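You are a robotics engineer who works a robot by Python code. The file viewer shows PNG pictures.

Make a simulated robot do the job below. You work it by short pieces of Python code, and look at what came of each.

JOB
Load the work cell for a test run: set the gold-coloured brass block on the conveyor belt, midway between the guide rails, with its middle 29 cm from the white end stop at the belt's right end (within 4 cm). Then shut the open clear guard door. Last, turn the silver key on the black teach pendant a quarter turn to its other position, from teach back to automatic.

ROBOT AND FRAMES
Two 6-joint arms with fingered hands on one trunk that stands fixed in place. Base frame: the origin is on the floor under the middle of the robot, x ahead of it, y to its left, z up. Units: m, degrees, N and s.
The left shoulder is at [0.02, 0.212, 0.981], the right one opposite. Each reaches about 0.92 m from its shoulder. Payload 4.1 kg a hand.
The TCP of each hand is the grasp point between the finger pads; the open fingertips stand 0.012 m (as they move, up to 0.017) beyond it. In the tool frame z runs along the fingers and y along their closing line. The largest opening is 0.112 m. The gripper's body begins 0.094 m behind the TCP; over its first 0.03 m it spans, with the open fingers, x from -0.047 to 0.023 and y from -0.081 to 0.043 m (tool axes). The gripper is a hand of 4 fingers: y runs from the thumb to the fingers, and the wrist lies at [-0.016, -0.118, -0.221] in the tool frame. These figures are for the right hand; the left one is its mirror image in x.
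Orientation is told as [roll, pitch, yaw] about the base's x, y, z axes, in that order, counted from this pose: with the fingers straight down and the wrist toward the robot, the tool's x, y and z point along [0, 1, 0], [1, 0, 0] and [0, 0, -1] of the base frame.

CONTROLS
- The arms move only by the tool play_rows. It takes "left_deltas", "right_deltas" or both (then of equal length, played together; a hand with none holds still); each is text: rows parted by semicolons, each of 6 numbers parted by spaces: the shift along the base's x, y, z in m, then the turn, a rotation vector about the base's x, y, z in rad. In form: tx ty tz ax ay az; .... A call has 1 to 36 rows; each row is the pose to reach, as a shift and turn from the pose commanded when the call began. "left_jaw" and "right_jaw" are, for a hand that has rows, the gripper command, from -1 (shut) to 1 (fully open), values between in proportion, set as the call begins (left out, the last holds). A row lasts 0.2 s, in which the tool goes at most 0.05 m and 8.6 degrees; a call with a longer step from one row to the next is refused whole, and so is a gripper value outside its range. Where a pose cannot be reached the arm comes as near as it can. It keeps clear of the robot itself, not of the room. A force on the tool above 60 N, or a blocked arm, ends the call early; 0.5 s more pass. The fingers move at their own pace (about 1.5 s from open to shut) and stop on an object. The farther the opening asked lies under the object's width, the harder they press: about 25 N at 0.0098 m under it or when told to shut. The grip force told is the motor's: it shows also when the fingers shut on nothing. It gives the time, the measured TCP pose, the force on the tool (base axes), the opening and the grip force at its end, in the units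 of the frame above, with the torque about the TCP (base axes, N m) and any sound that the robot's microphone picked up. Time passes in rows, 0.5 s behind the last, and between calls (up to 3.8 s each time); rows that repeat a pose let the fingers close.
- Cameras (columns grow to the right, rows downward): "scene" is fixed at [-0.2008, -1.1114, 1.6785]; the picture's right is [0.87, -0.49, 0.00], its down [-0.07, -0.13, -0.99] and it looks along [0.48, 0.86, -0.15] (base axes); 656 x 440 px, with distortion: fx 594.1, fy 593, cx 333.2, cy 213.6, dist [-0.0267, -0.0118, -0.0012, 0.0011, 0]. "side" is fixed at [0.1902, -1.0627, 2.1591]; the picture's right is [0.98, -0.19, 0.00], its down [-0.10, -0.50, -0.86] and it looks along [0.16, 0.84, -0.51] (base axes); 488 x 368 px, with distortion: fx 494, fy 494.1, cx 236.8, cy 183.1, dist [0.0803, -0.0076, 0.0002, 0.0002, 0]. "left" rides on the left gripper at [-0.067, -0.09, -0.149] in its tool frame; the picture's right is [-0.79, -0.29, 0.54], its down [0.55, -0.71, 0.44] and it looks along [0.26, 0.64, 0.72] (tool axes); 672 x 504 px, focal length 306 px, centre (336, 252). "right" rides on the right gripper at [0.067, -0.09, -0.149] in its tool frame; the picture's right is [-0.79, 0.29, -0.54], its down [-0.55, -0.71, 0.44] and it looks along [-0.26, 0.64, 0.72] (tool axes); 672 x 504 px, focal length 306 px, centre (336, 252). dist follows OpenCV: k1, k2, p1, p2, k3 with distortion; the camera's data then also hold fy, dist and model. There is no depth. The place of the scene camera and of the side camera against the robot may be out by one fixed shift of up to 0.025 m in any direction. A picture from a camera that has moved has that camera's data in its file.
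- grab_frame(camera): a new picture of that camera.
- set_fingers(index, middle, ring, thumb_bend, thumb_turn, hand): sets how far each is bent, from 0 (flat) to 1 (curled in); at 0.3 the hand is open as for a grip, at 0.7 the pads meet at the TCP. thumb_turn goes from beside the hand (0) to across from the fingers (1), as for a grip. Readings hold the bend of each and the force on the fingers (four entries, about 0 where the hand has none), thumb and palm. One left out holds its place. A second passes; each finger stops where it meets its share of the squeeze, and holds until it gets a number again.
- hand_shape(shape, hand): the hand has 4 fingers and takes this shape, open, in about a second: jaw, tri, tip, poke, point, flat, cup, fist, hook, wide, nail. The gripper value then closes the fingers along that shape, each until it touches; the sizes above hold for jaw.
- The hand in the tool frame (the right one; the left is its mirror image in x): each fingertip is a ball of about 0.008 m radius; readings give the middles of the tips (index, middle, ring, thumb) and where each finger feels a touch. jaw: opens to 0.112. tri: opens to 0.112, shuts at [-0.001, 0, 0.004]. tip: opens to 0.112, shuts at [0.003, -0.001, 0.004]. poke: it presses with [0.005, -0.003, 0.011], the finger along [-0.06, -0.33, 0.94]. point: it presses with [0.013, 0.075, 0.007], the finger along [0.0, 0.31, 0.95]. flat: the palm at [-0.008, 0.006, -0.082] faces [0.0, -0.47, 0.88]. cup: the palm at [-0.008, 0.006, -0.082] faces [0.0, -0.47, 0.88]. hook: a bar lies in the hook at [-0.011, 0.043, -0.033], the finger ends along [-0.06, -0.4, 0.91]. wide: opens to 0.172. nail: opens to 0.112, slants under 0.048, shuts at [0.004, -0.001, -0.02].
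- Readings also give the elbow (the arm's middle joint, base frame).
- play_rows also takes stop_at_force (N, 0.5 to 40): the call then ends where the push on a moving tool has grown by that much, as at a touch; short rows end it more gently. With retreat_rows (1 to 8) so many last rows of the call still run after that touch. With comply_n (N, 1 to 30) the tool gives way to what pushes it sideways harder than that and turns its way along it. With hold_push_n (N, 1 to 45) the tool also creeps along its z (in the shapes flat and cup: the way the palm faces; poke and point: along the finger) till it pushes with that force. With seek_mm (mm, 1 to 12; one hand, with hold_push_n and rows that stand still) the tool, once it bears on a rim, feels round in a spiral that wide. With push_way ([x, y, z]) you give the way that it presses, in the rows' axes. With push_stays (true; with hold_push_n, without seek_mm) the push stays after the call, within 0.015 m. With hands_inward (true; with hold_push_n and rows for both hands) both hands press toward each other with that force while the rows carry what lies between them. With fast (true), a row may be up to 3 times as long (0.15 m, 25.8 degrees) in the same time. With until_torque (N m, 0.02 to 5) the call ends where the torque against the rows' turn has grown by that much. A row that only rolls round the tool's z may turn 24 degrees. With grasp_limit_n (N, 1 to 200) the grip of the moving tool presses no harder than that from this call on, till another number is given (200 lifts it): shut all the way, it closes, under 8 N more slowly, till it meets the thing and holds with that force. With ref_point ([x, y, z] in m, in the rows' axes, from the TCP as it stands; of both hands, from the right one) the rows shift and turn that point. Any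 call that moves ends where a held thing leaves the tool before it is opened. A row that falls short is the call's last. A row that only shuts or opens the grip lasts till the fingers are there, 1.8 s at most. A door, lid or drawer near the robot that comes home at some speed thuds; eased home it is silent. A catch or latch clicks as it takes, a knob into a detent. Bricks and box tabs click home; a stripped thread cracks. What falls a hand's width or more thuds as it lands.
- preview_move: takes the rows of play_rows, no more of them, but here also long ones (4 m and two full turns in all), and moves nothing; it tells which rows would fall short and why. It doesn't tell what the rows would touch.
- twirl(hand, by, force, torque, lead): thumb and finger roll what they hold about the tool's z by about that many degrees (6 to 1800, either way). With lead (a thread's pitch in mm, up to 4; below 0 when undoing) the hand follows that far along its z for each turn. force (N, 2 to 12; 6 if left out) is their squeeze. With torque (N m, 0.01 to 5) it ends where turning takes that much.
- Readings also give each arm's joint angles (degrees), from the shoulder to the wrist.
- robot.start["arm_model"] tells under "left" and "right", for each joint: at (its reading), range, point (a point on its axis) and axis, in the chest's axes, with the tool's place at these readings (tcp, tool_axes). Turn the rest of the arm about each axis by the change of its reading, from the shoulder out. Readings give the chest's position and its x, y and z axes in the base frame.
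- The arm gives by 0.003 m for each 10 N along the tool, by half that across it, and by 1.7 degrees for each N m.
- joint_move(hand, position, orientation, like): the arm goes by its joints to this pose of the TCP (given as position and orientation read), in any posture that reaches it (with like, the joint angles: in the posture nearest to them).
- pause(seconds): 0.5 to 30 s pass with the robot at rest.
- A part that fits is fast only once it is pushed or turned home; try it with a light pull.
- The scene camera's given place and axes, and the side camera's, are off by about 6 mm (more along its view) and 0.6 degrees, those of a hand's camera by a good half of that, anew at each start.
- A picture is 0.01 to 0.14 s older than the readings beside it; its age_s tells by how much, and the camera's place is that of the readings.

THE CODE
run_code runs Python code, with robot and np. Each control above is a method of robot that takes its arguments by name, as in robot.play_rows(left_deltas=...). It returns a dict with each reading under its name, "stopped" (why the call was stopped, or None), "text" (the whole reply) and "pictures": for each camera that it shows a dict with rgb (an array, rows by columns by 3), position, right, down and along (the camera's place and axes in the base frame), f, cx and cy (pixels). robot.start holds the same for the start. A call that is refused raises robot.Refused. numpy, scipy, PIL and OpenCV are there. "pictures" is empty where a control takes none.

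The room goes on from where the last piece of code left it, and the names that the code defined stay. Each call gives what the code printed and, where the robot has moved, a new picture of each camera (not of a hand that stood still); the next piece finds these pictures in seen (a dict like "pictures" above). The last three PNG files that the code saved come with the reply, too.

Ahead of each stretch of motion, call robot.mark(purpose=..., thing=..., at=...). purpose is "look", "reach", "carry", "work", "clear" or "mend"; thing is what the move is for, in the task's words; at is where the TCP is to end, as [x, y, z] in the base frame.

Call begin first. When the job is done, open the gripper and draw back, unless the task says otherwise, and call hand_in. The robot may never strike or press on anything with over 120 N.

Request:
begin()

```text
The code runs in /workdir/runs/start0.
time_s: 0.0
left_position: [0.393, 0.2114, 1.182]
left_orientation: [0.0, 0.0, 0.0]
left_force: [-0.3, -0.1, 0.6]
left_wrist_torque: [0.0, -0.01, 0.0]
left_opening: 0.1115
left_gripper_force: 0.2
left_shape: jaw
left_bend: [0.3, 0.3, 0.3, 0.3, 0.97]
left_finger forces: [0.1, 0.0, 0.0, 0.0, 0.0, 0.1]
left_fingertips: [[-0.0127, 0.0635, 0.0044], [0.0109, 0.0643, 0.0039], [0.0334, 0.0641, 0.0001], [0.0001, -0.0638, 0.0027]]
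left_joint angles: [-36.4, -6.6, 0.0, 106.0, -40.0, 63.9, 42.4]
left_elbow: [0.0156, 0.346, 1.3306]
right_position: [0.3943, -0.2118, 1.1826]
right_orientation: [0.0, 0.0, 0.1]
right_force: [-0.4, -0.4, 0.1]
right_wrist_torque: [0.02, 0.02, -0.03]
right_opening: 0.1113
right_gripper_force: 0.1
right_shape: jaw
right_bend: [0.3, 0.3, 0.3, 0.3, 0.97]
right_finger forces: [0.0, 0.0, 0.0, 0.1, 0.1, 0.0]
right_fingertips: [[0.0118, 0.0632, 0.0037], [-0.0115, 0.0641, 0.0046], [-0.0339, 0.0636, -0.0004], [0.0, -0.0649, 0.0022]]
right_joint angles: [-36.4, -6.5, 0.0, 105.9, -39.9, 63.8, 42.3]
right_elbow: [0.0134, -0.3461, 1.3299]
chest position: [0.0009, -0.0, 0.9821]
chest axes: [[1.0, 0.0, 0.0], [0.0, 1.0, 0.0], [0.0, 0.0, 1.0]]
at 0 s; pictures: scene, right, left, side
```

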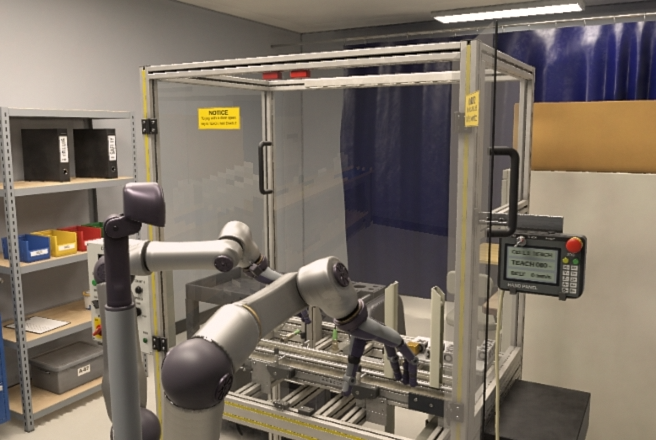

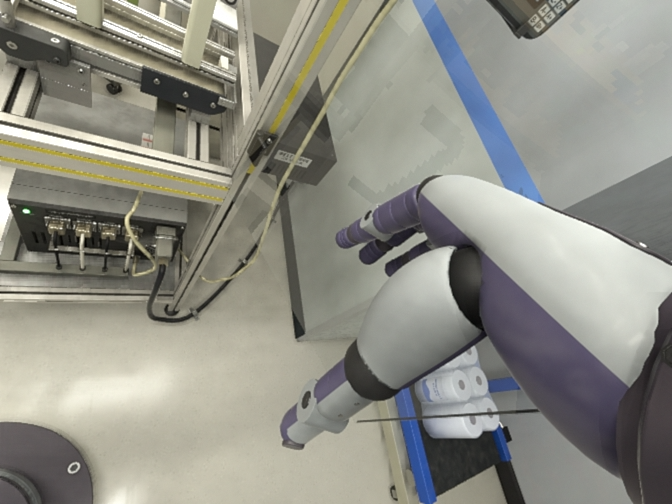

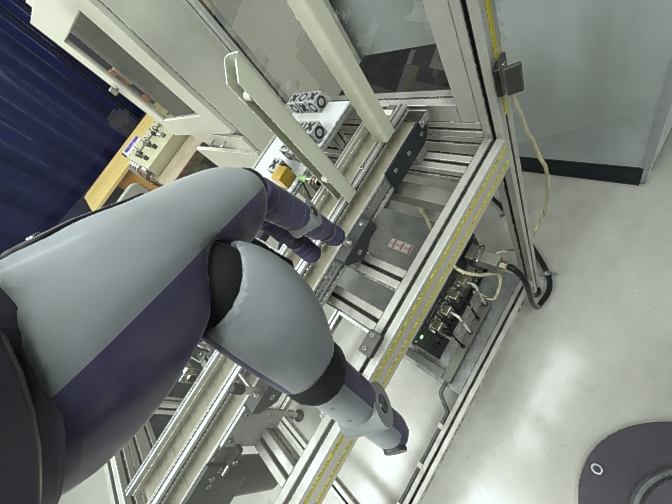

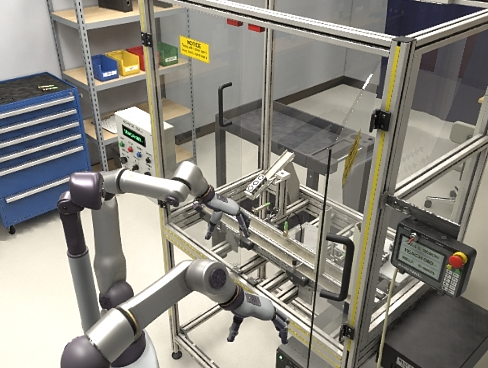

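```python
import cv2, json, os
from PIL import Image
S=robot.start
print(S.keys())
print(S['arm_model'])
P0=S['pictures']
for k,v in P0.items():
    print(k,{a:(b if a!='rgb' else b.shape) for a,b in v.items()})
def save(name,img,box=None,s=2):
    if box: img=img[box[1]:box[3],box[0]:box[2]]
    im=cv2.resize(img,None,fx=s,fy=s,interpolation=cv2.INTER_CUBIC)
    Image.fromarray(im).save(name)
save('scene.png',P0['scene']['rgb'],s=2.5)
save('side.png',P0['side']['rgb'],s=3)
save('left.png',P0['left']['rgb'],s=2.5)
print(os.getcwd())
```

```text
dict_keys(['stopped', 'text', 'time_s', 'left_position', 'left_orientation', 'left_force', 'left_wrist_torque', 'left_opening', 'left_gripper_force', 'left_shape', 'left_bend', 'left_finger forces', 'left_fingertips', 'left_joint angles', 'left_elbow', 'right_position', 'right_orientation', 'right_force', 'right_wrist_torque', 'right_opening', 'right_gripper_force', 'right_shape', 'right_bend', 'right_finger forces', 'right_fingertips', 'right_joint angles', 'right_elbow', 'chest position', 'chest axes', 'pictures', 'arm_model'])
{'left': {'at': [-36.41, -6.56, 0.0, 105.95, -39.98, 63.91, 42.42], 'range': [[-129.0, 129.0], [-84.0, 118.0], [0.0, 0.0], [2.0, 147.0], [-164.0, 164.0], [-115.0, 115.0], [-172.0, 172.0]], 'point': [[0.02, 0.1566, -0.1514], [0.02, 0.2119, 0.0], [0.0097, 0.2571, 0.1016], [0.0148, 0.3437, 0.35], [0.0909, 0.2983, 0.3891], [0.2763, 0.2287, 0.4235], [0.3184, 0.2287, 0.3676]], 'axis': [[0.0, 0.3429, 0.9394], [0.5936, 0.756, -0.276], [0.0, 0.0, 0.0], [0.5936, 0.756, -0.276], [-0.794, 0.606, -0.0475], [0.5392, 0.7382, 0.4053], [-0.6013, 0.0006, 0.799]], 'slides': [False, False, False, False, False, False, False], 'tcp': [0.3943, 0.2121, 0.2021], 'tool_axes': [[0.0003, 1.0, -0.0005], [1.0, -0.0003, -0.0006], [-0.0006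, -0.0005, -1.0]]}, 'right': {'at': [-36.36, -6.53, 0.0, 105.87, -39.87, 63.85, 42.29], 'range': [[-129.0, 129.0], [-84.0, 118.0], [0.0, 0.0], [2.0, 147.0], [-164.0, 164.0], [-115.0, 115.0], [-172.0, 172.0]], 'point': [[0.02, -0.1566, -0.1514], [0.02, -0.2119, 0.0], [0.0098, -0.257, 0.1016], [0.015, -0.3436, 0.35], [0.0911, -0.2983, 0.3892], [0.2765, -0.229, 0.4237], [0.3186, -0.2288, 0.3677]], 'axis': [[0.0, 0.3429, -0.9394], [-0.5929, 0.7564, 0.2761], [0.0, 0.0, 0.0], [-0.5929, 0.7564, 0.2761], [0.7946, 0.6052, 0.0482], [-0.5388, 0.7396, -0.4034], [0.6014, 0.0024, -0.799]], 'slides': [False, False, False, False, False, False, False], 'tcp': [0.3946, -0.2119, 0.2023], 'tool_axes': [[-0.0017, 1.0, 0.0017], [1.0, 0.0017, -0.0005], [-0.0005, 0.0017, -1.0]]}}
scene {'position': array([-0.2008, -1.1114,  1.6785]), 'right': array([ 0.8729, -0.4878,  0.    ]), 'down': array([-0.0727, -0.1301, -0.9888]), 'along': array([ 0.4824,  0.8632, -0.149 ]), 'f': 594.1, 'cx': 333.2, 'cy': 213.6, 'fy': 593.0, 'dist': array([-0.0267, -0.0118, -0.0012,  0.0011,  0.    ]), 'model': 'radial', 'age_s': 0.072, 'rgb': (440, 656, 3)}
right {'position': array([ 0.3038, -0.145 ,  1.3315]), 'right': array([ 0.288 , -0.7921,  0.5381]), 'down': array([-0.7097, -0.5538, -0.4356]), 'along': array([ 0.643 , -0.2564, -0.7217]), 'f': 306.0, 'cx': 336.0, 'cy': 252.0, 'age_s': 0.017, 'rgb': (504, 672, 3)}
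left {'position': array([0.3031, 0.1455, 1.3308]), 'right': array([-0.287, -0.792, -0.539]), 'down': array([-0.7101,  0.5535, -0.4352]), 'along': array([ 0.643 ,  0.2578, -0.7212]), 'f': 306.0, 'cx': 336.0, 'cy': 252.0, 'age_s': 0.038, 'rgb': (504, 672, 3)}
side {'position': array([ 0.1902, -1.0627,  2.1591]), 'right': array([ 0.982 , -0.1887,  0.    ]), 'down': array([-0.0966, -0.503 , -0.8589]), 'along': array([ 0.1621,  0.8434, -0.5122]), 'f': 494.0, 'cx': 236.8, 'cy': 183.1, 'fy': 494.1, 'dist': array([ 0.0803, -0.0076,  0.0002,  0.0002,  0.    ]), 'model': 'radial', 'age_s': 0.097, 'rgb': (368, 488, 3)}
/workdir/runs/start0
at 0 s; pictures: scene.png, side.png, left.png
```

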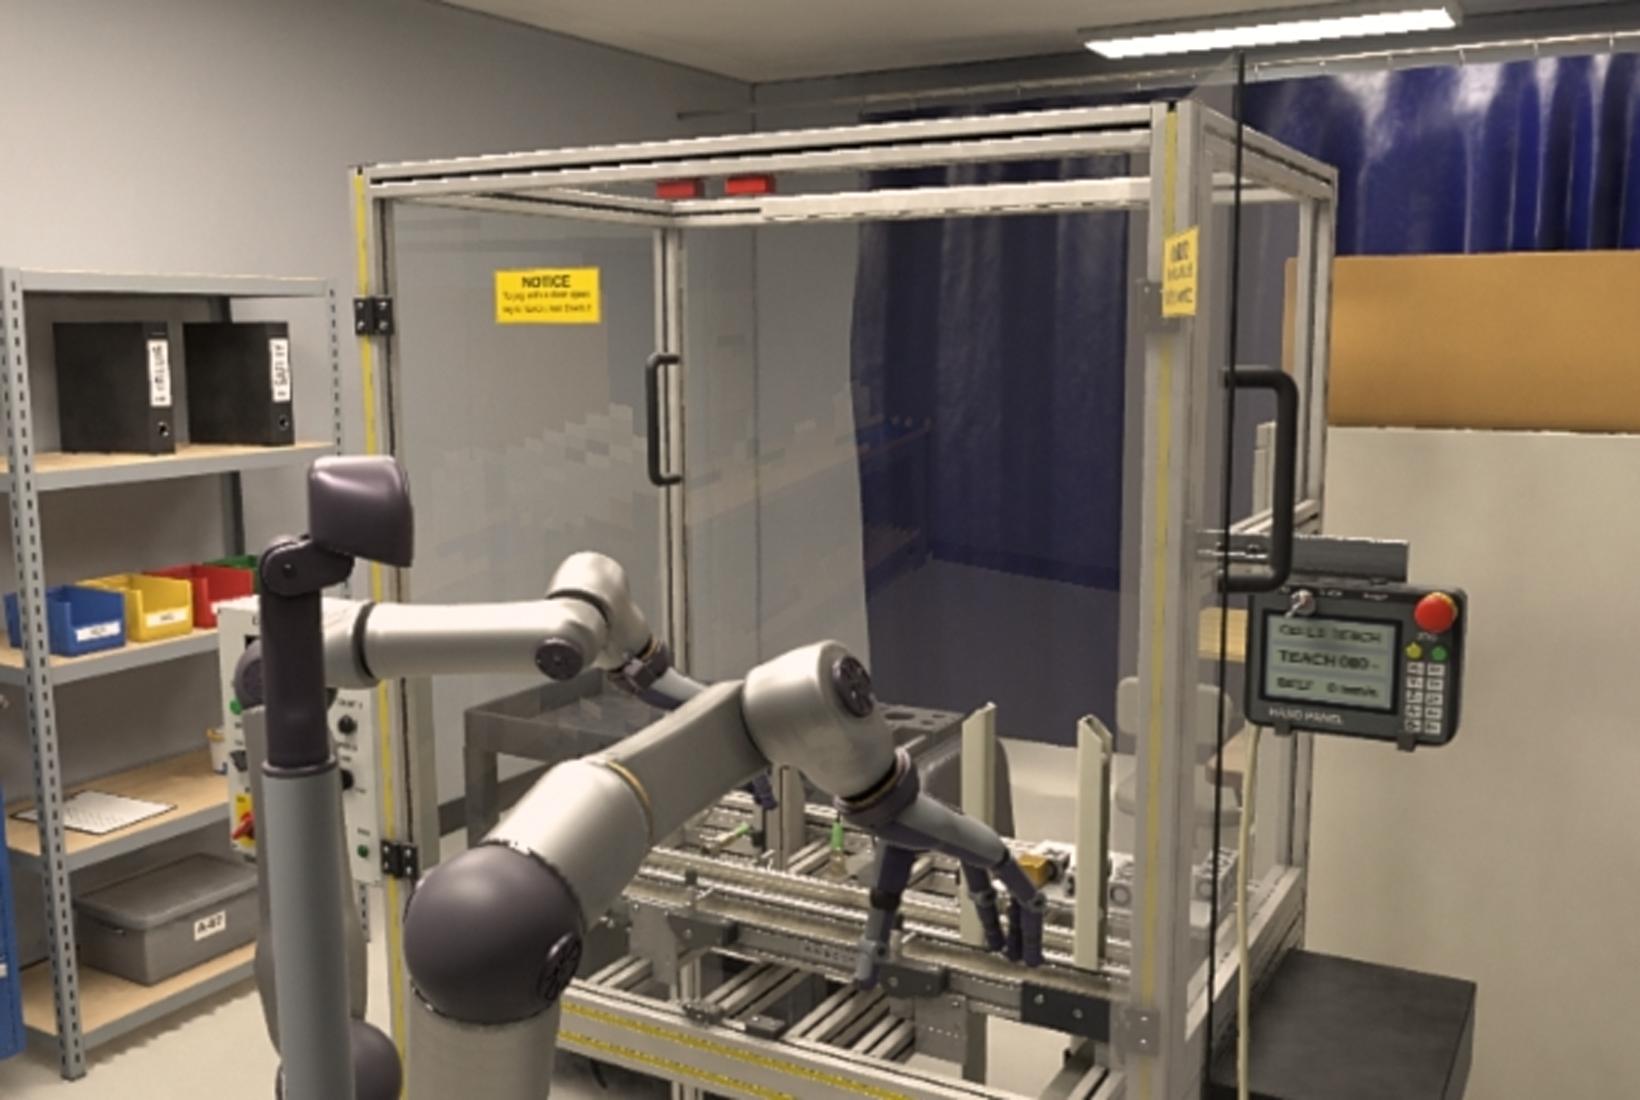

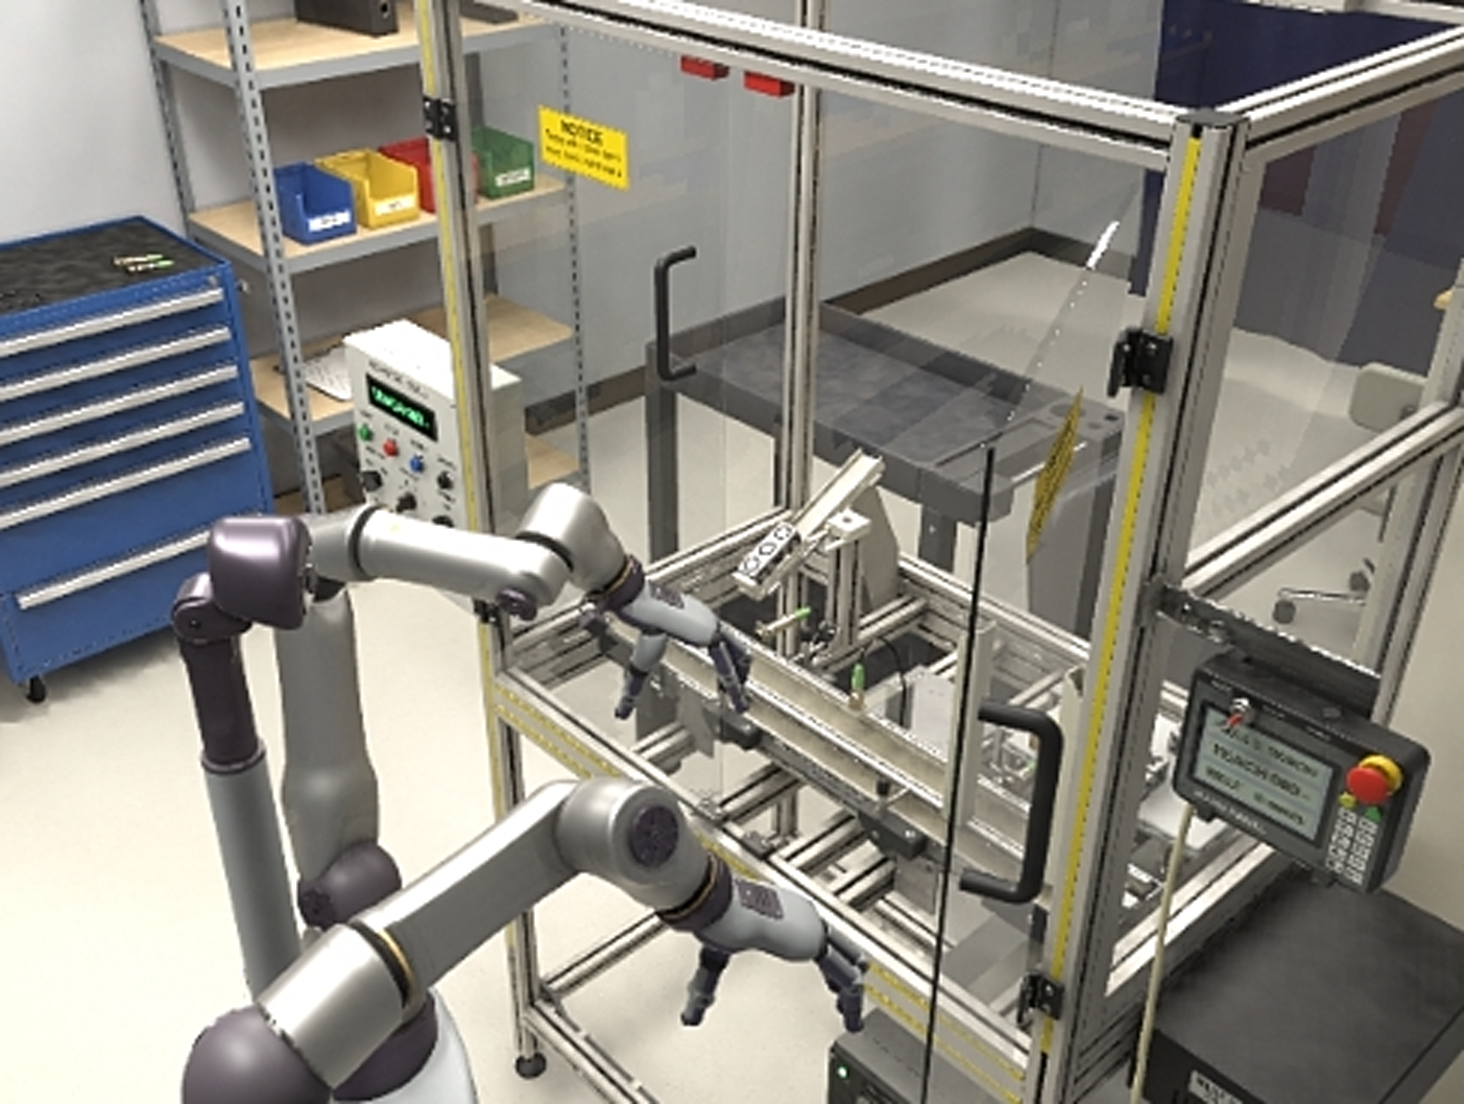

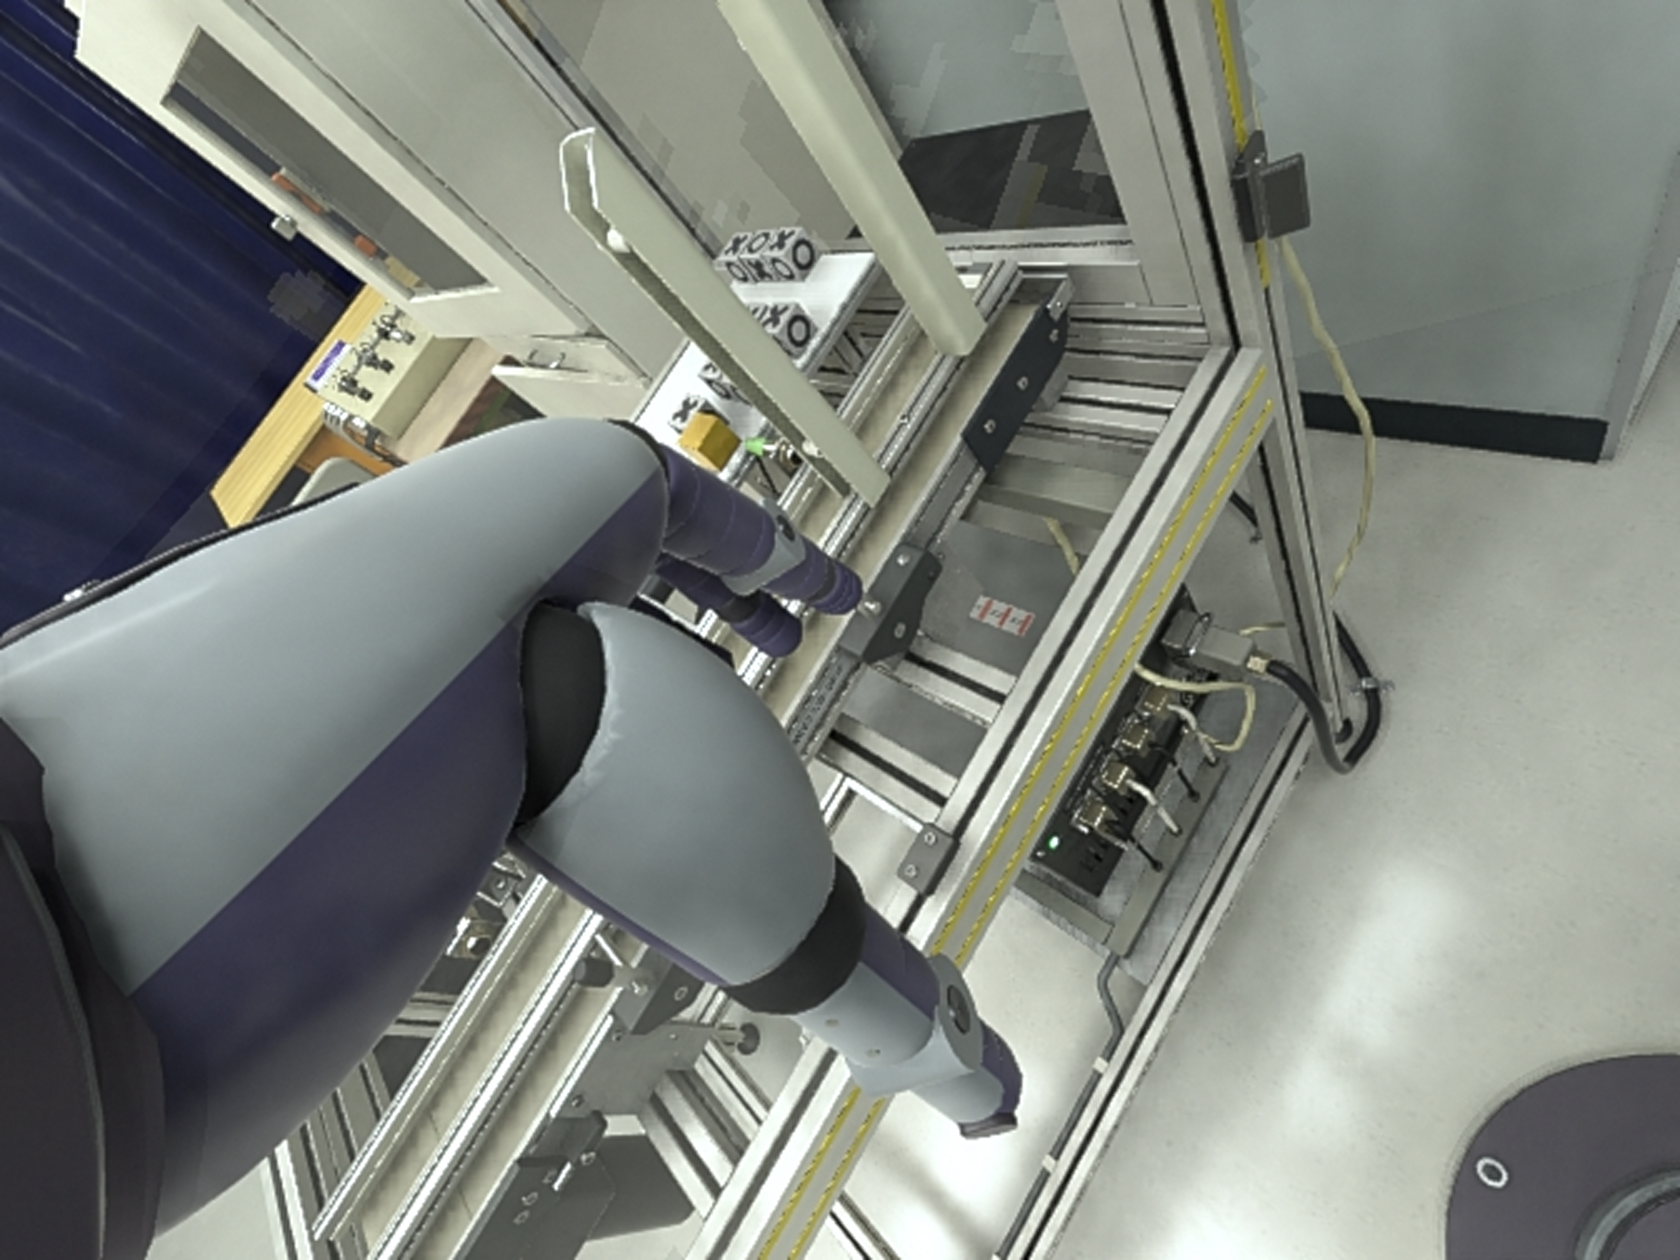

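```python
save('right.png',P0['right']['rgb'],s=2.5)
save('scene_z.png',P0['scene']['rgb'],box=(330,250,530,440),s=7)
save('side_z.png',P0['side']['rgb'],box=(220,170,420,350),s=7)
```

```text
at 0 s; pictures: right.png, scene_z.png, side_z.png
```

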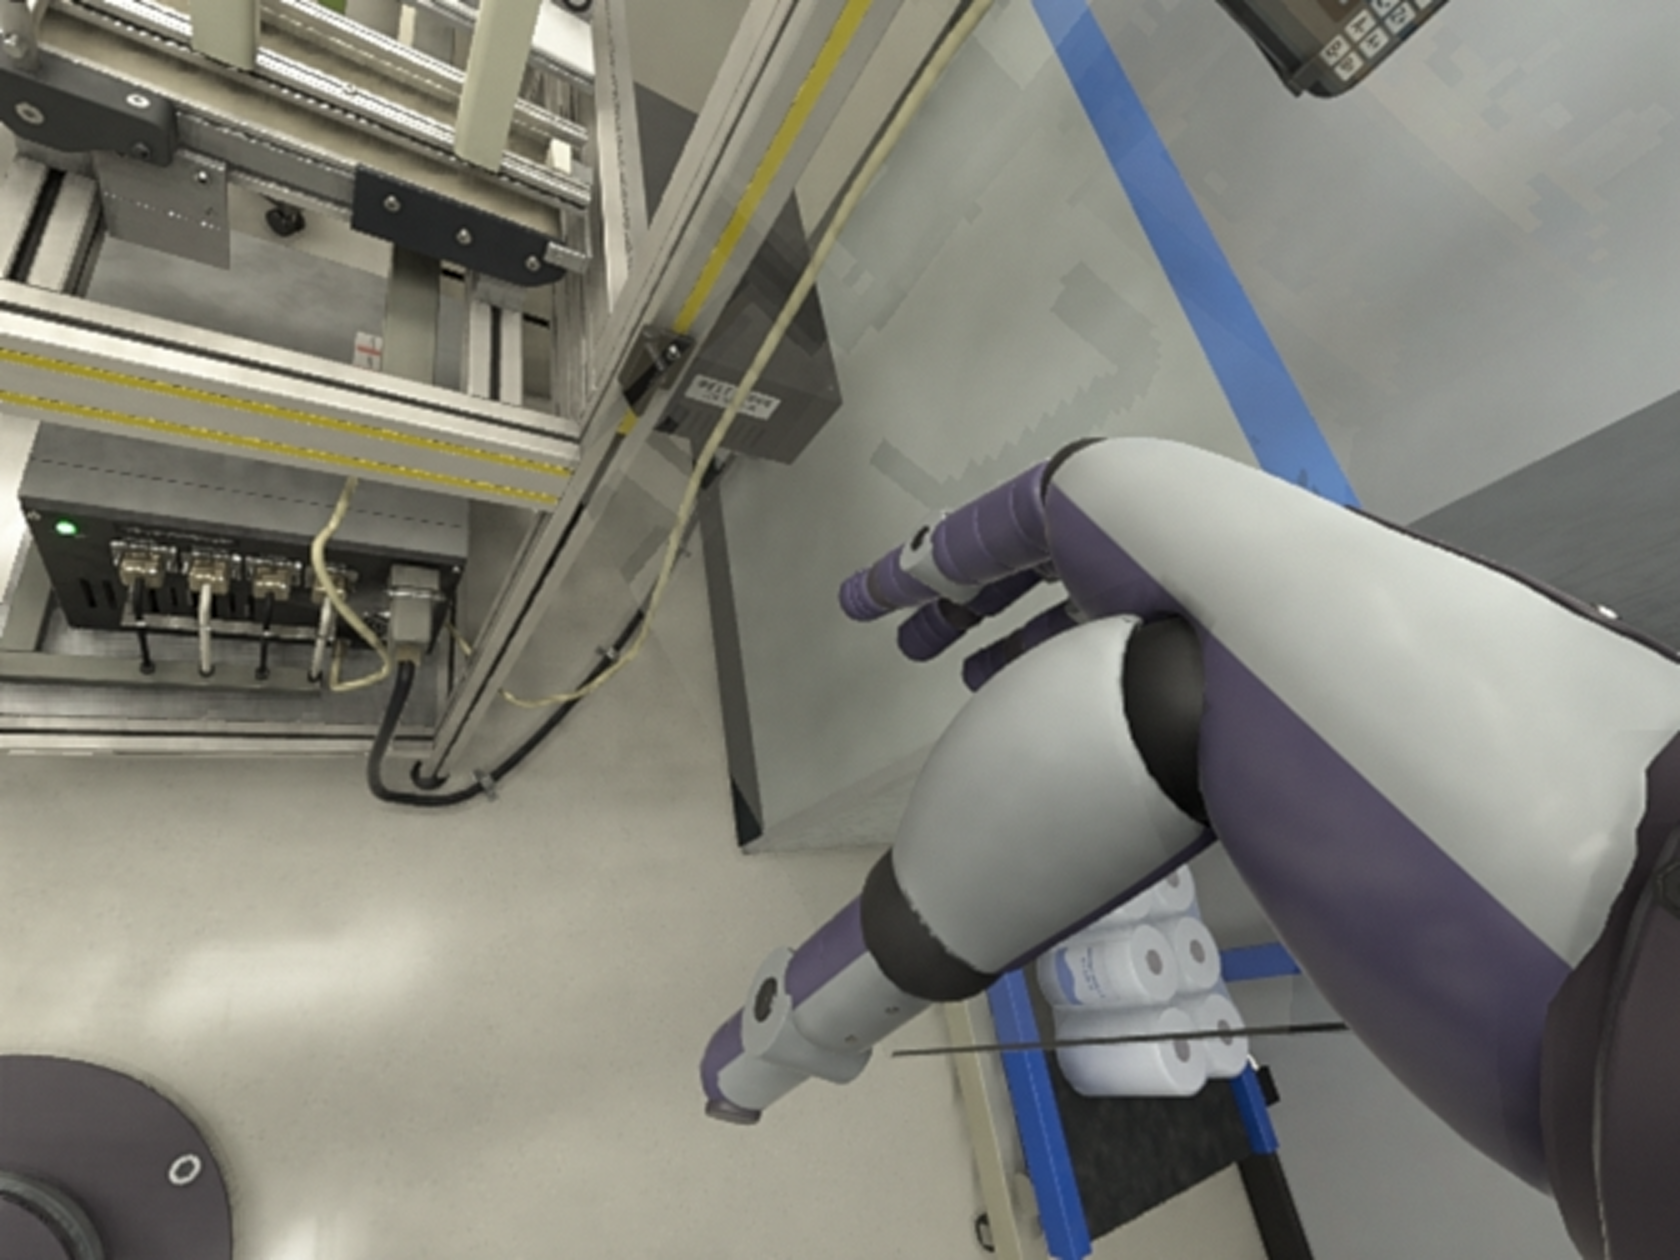

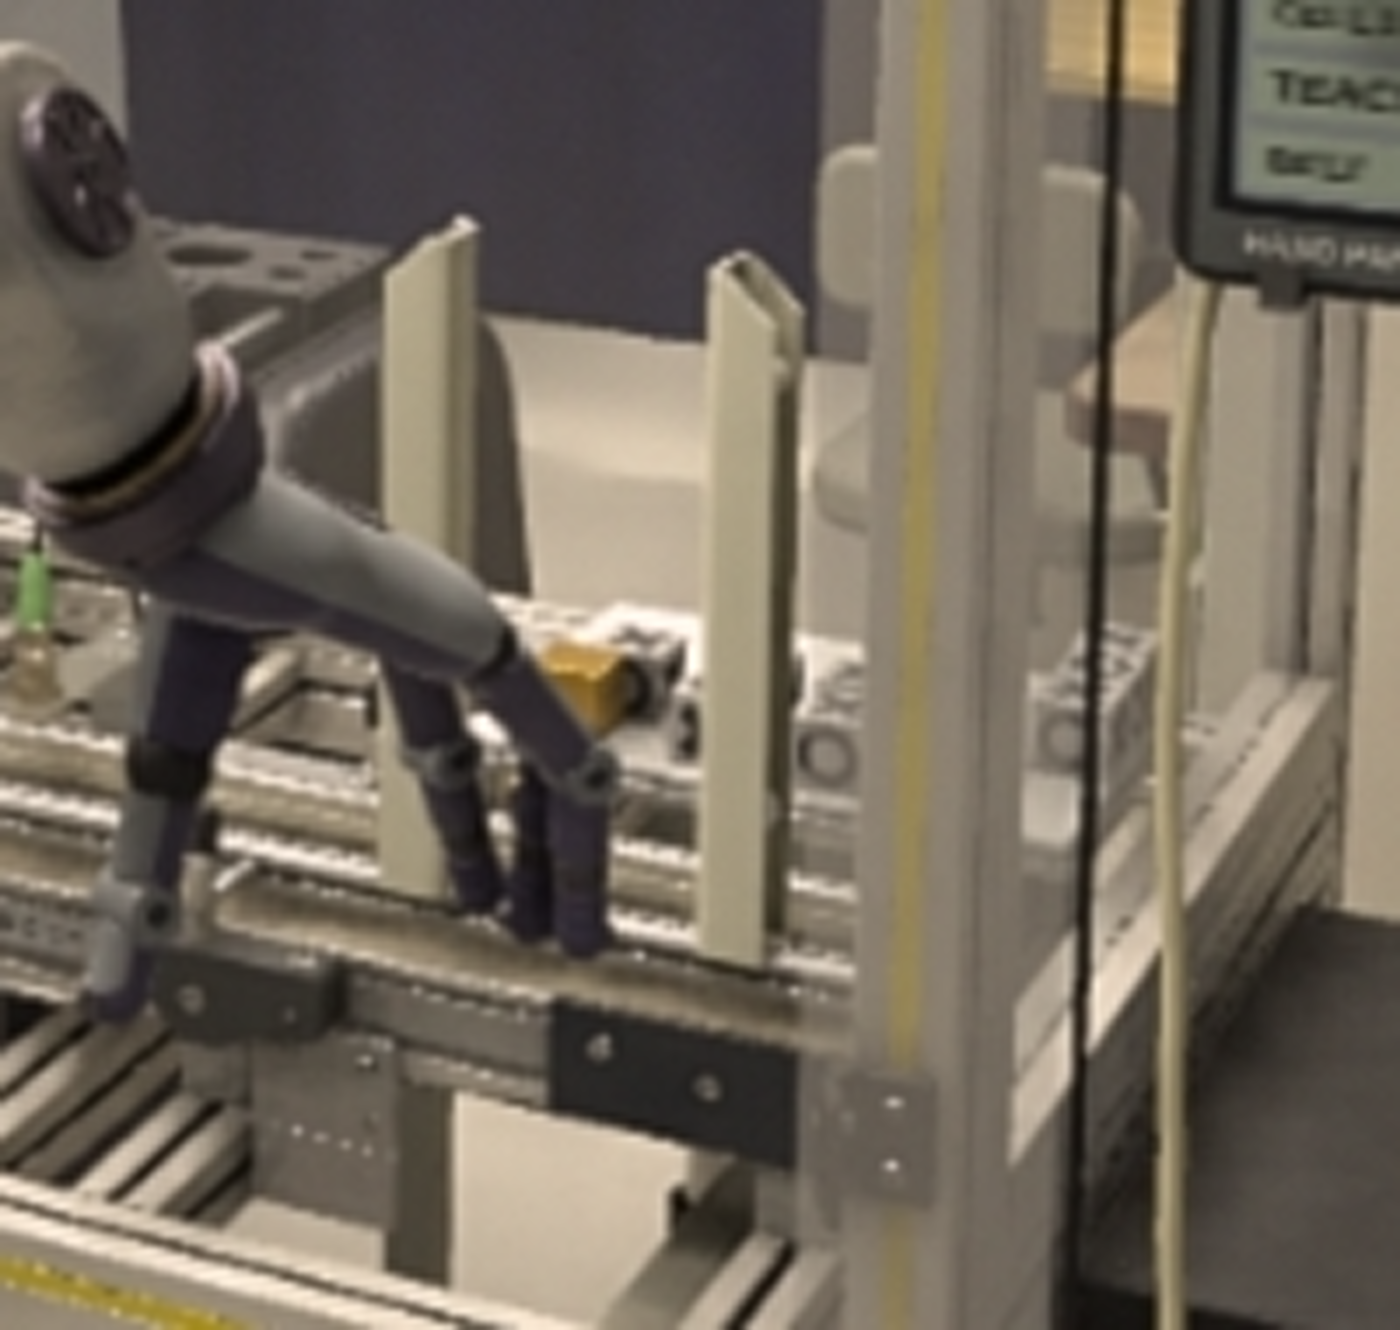

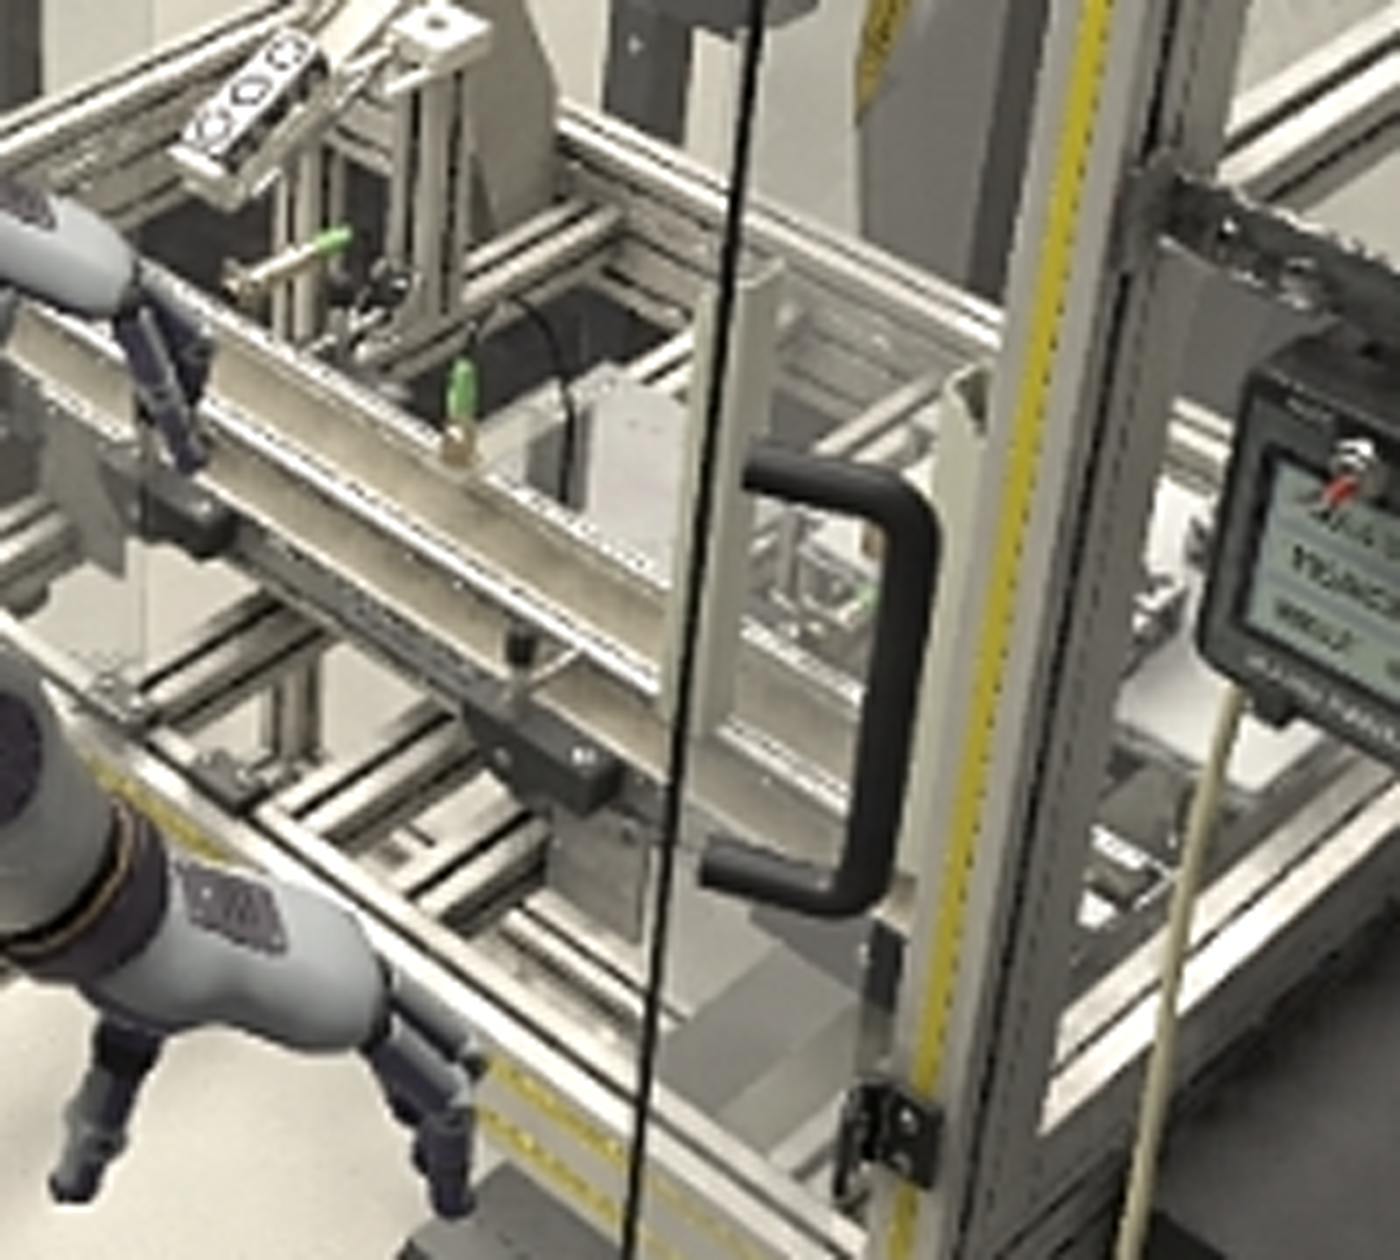

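```python
from scipy.spatial.transform import Rotation as Rot
from scipy.optimize import least_squares
np.set_printoptions(precision=4,suppress=True,linewidth=160)
def KD(c):
    K=np.array([[c['f'],0,c['cx']],[0,c.get('fy',c['f']),c['cy']],[0,0,1.]])
    return K,np.array(c.get('dist',np.zeros(5)),float)
def Rc(c):
    M=np.array([c['right'],c['down'],c['along']],float)
    u,_,v=np.linalg.svd(M); return u@v
def ray(c,uv):
    K,D=KD(c)
    p=cv2.undistortPoints(np.array([[uv]],float),K,D)[0,0]
    d=Rc(c).T@np.array([p[0],p[1],1.]); return np.array(c['position'],float),d/np.linalg.norm(d)
def proj(c,X):
    X=np.atleast_2d(np.array(X,float)); K,D=KD(c)
    Y=(X-c['position'])@Rc(c).T
    return cv2.projectPoints(Y,np.zeros(3),np.zeros(3),K,D)[0][:,0]
def tri(obs,v=True):
    A=np.zeros((3,3));b=np.zeros(3)
    for c,uv in obs:
        o,d=ray(c,uv);M=np.eye(3)-np.outer(d,d);A+=M;b+=M@o
    X=np.linalg.solve(A,b)
    r=least_squares(lambda X:np.concatenate([proj(c,X)[0]-uv for c,uv in obs]),X)
    if v: print(r.x,'res',np.round(r.fun,1))
    return r.x
def onz(c,uv,z):
    o,d=ray(c,uv);return o+d*(z-o[2])/d[2]
def onplane(c,uv,p,n):
    o,d=ray(c,uv);return o+d*((np.array(p)-o)@n)/(d@n)
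def avg(cam,n=6):
    fr=[robot.grab_frame(camera=cam)['pictures'][cam] for _ in range(n)]
    c=dict(fr[-1]);c['rgb']=np.mean([f['rgb'].astype(float) for f in fr],0).round().astype(np.uint8);return c
def zoom(name,c,box,s,step=10,pts=None,gamma=1):
    img=c['rgb'][box[1]:box[3],box[0]:box[2]]
    if gamma!=1: img=(255*(img/255.)**gamma).astype(np.uint8)
    im=cv2.resize(img,None,fx=s,fy=s,interpolation=cv2.INTER_CUBIC).copy()
    f=lambda u,v:(int(round((u-box[0]+.5)*s-.5)),int(round((v-box[1]+.5)*s-.5)))
    for u in range(-(-box[0]//step)*step,box[2],step):
        x=f(u,0)[0];cv2.line(im,(x,0),(x,8),(255,0,0),1);cv2.putText(im,str(u),(x-12,22),0,.42,(255,0,0),1)
        for v in range(-(-box[1]//step)*step,box[3],step):
            cv2.circle(im,f(u,v),1,(255,0,0),-1)
    for v in range(-(-box[1]//step)*step,box[3],step):
        y=f(0,v)[1];cv2.line(im,(0,y),(8,y),(255,0,0),1);cv2.putText(im,str(v),(10,y+4),0,.42,(255,0,0),1)
    if pts is not None:
        for p in proj(c,pts):
            if np.all(np.abs(p)<5000): cv2.circle(im,f(*p),4,(0,255,255),1)
    Image.fromarray(im).save(name)
A0={k:avg(k) for k in ['scene','side','left','right']}
print(robot.grab_frame(camera='left')['text'])
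zoom('a.png',A0['left'],(240,60,460,280),6)
zoom('b.png',A0['right'],(0,0,280,200),5)
zoom('c.png',A0['scene'],(470,130,600,310),7)
```

```text
taken
at 0 s; pictures: a.png, b.png, c.png
```

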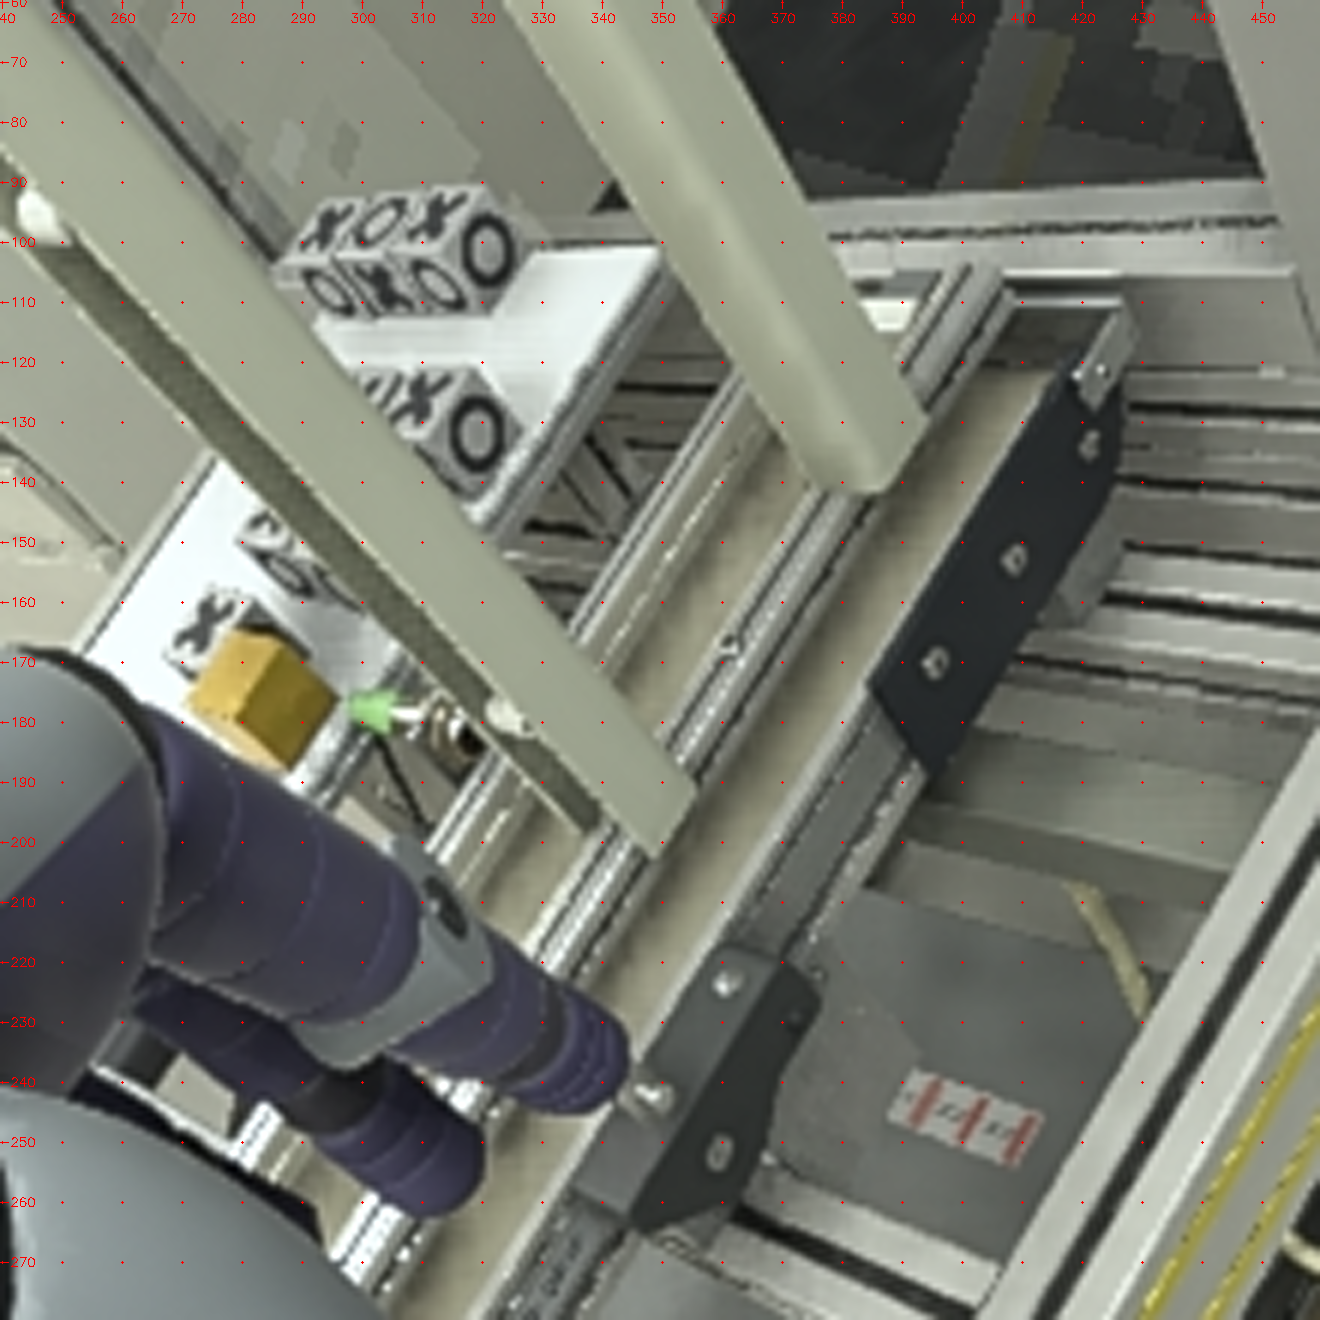

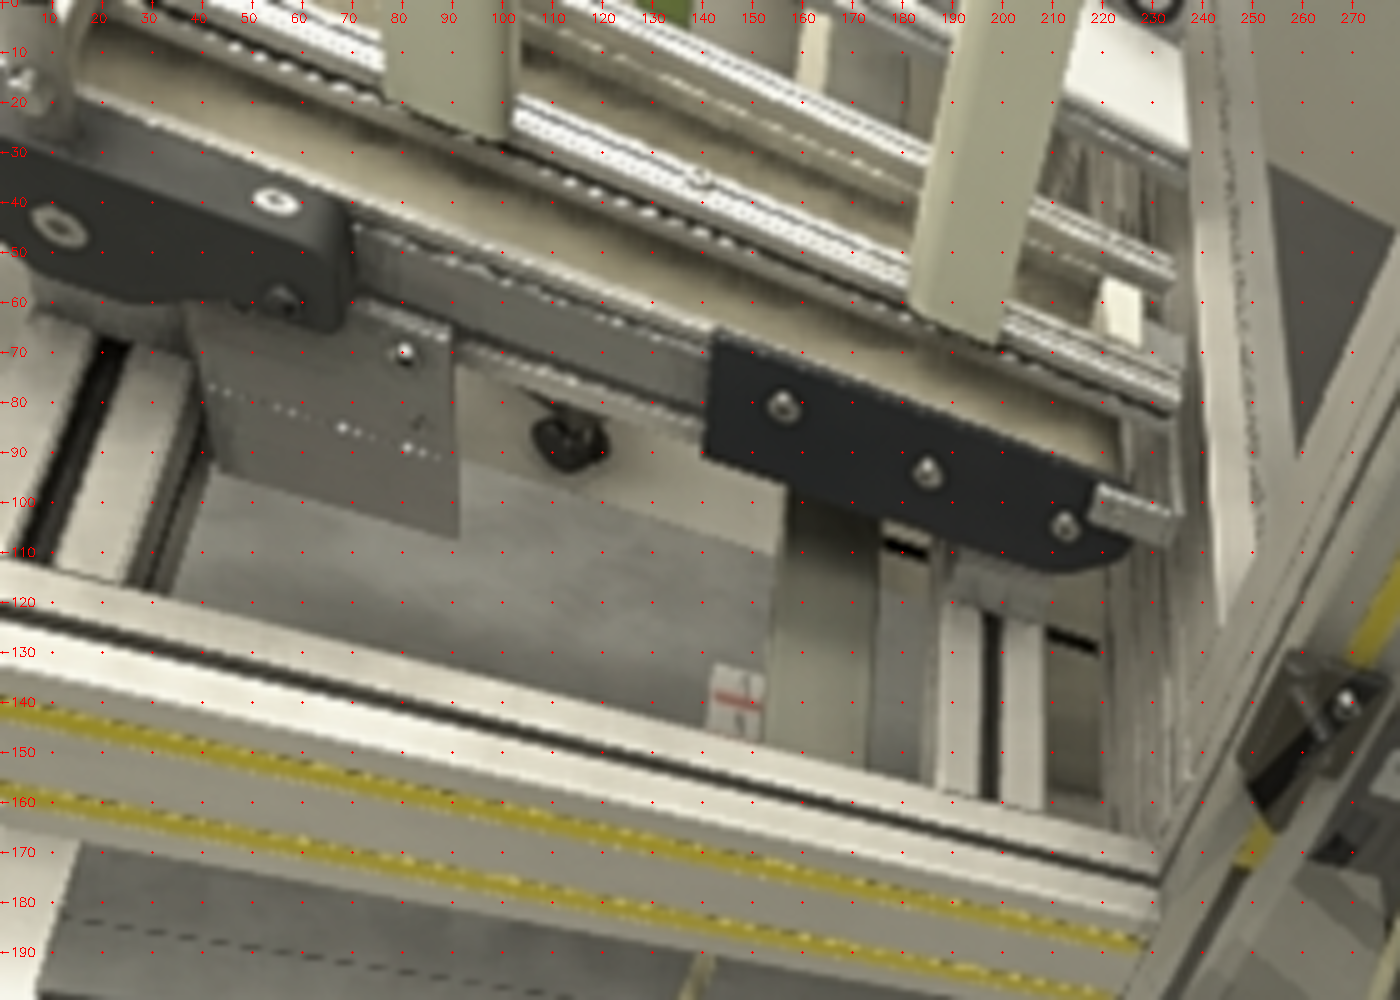

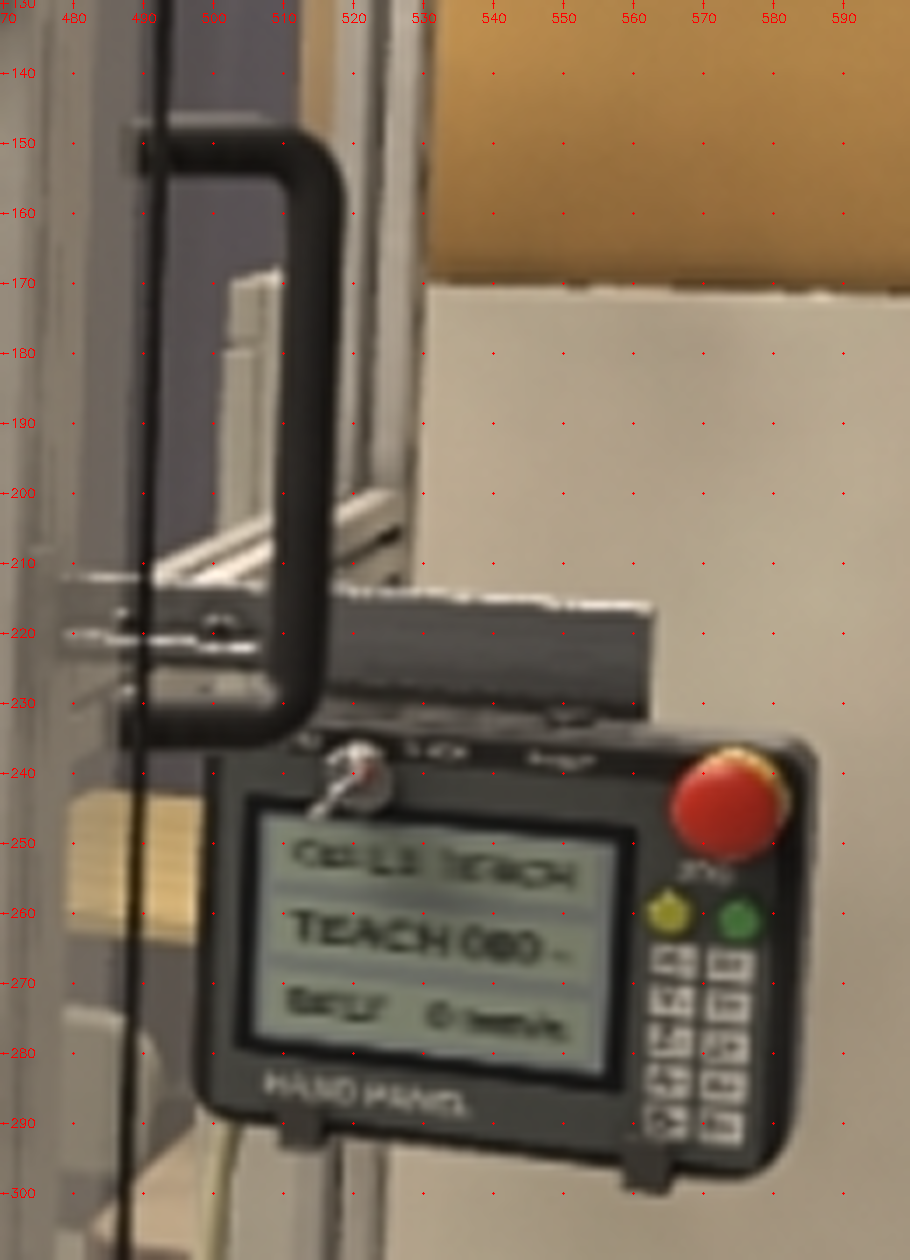

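```python
zoom('a.png',A0['scene'],(250,260,500,440),5.6)
zoom('b.png',A0['side'],(290,130,488,368),5.6)
zoom('c.png',A0['side'],(150,140,370,368),6)
```

```text
at 0 s; pictures: a.png, b.png, c.png
```

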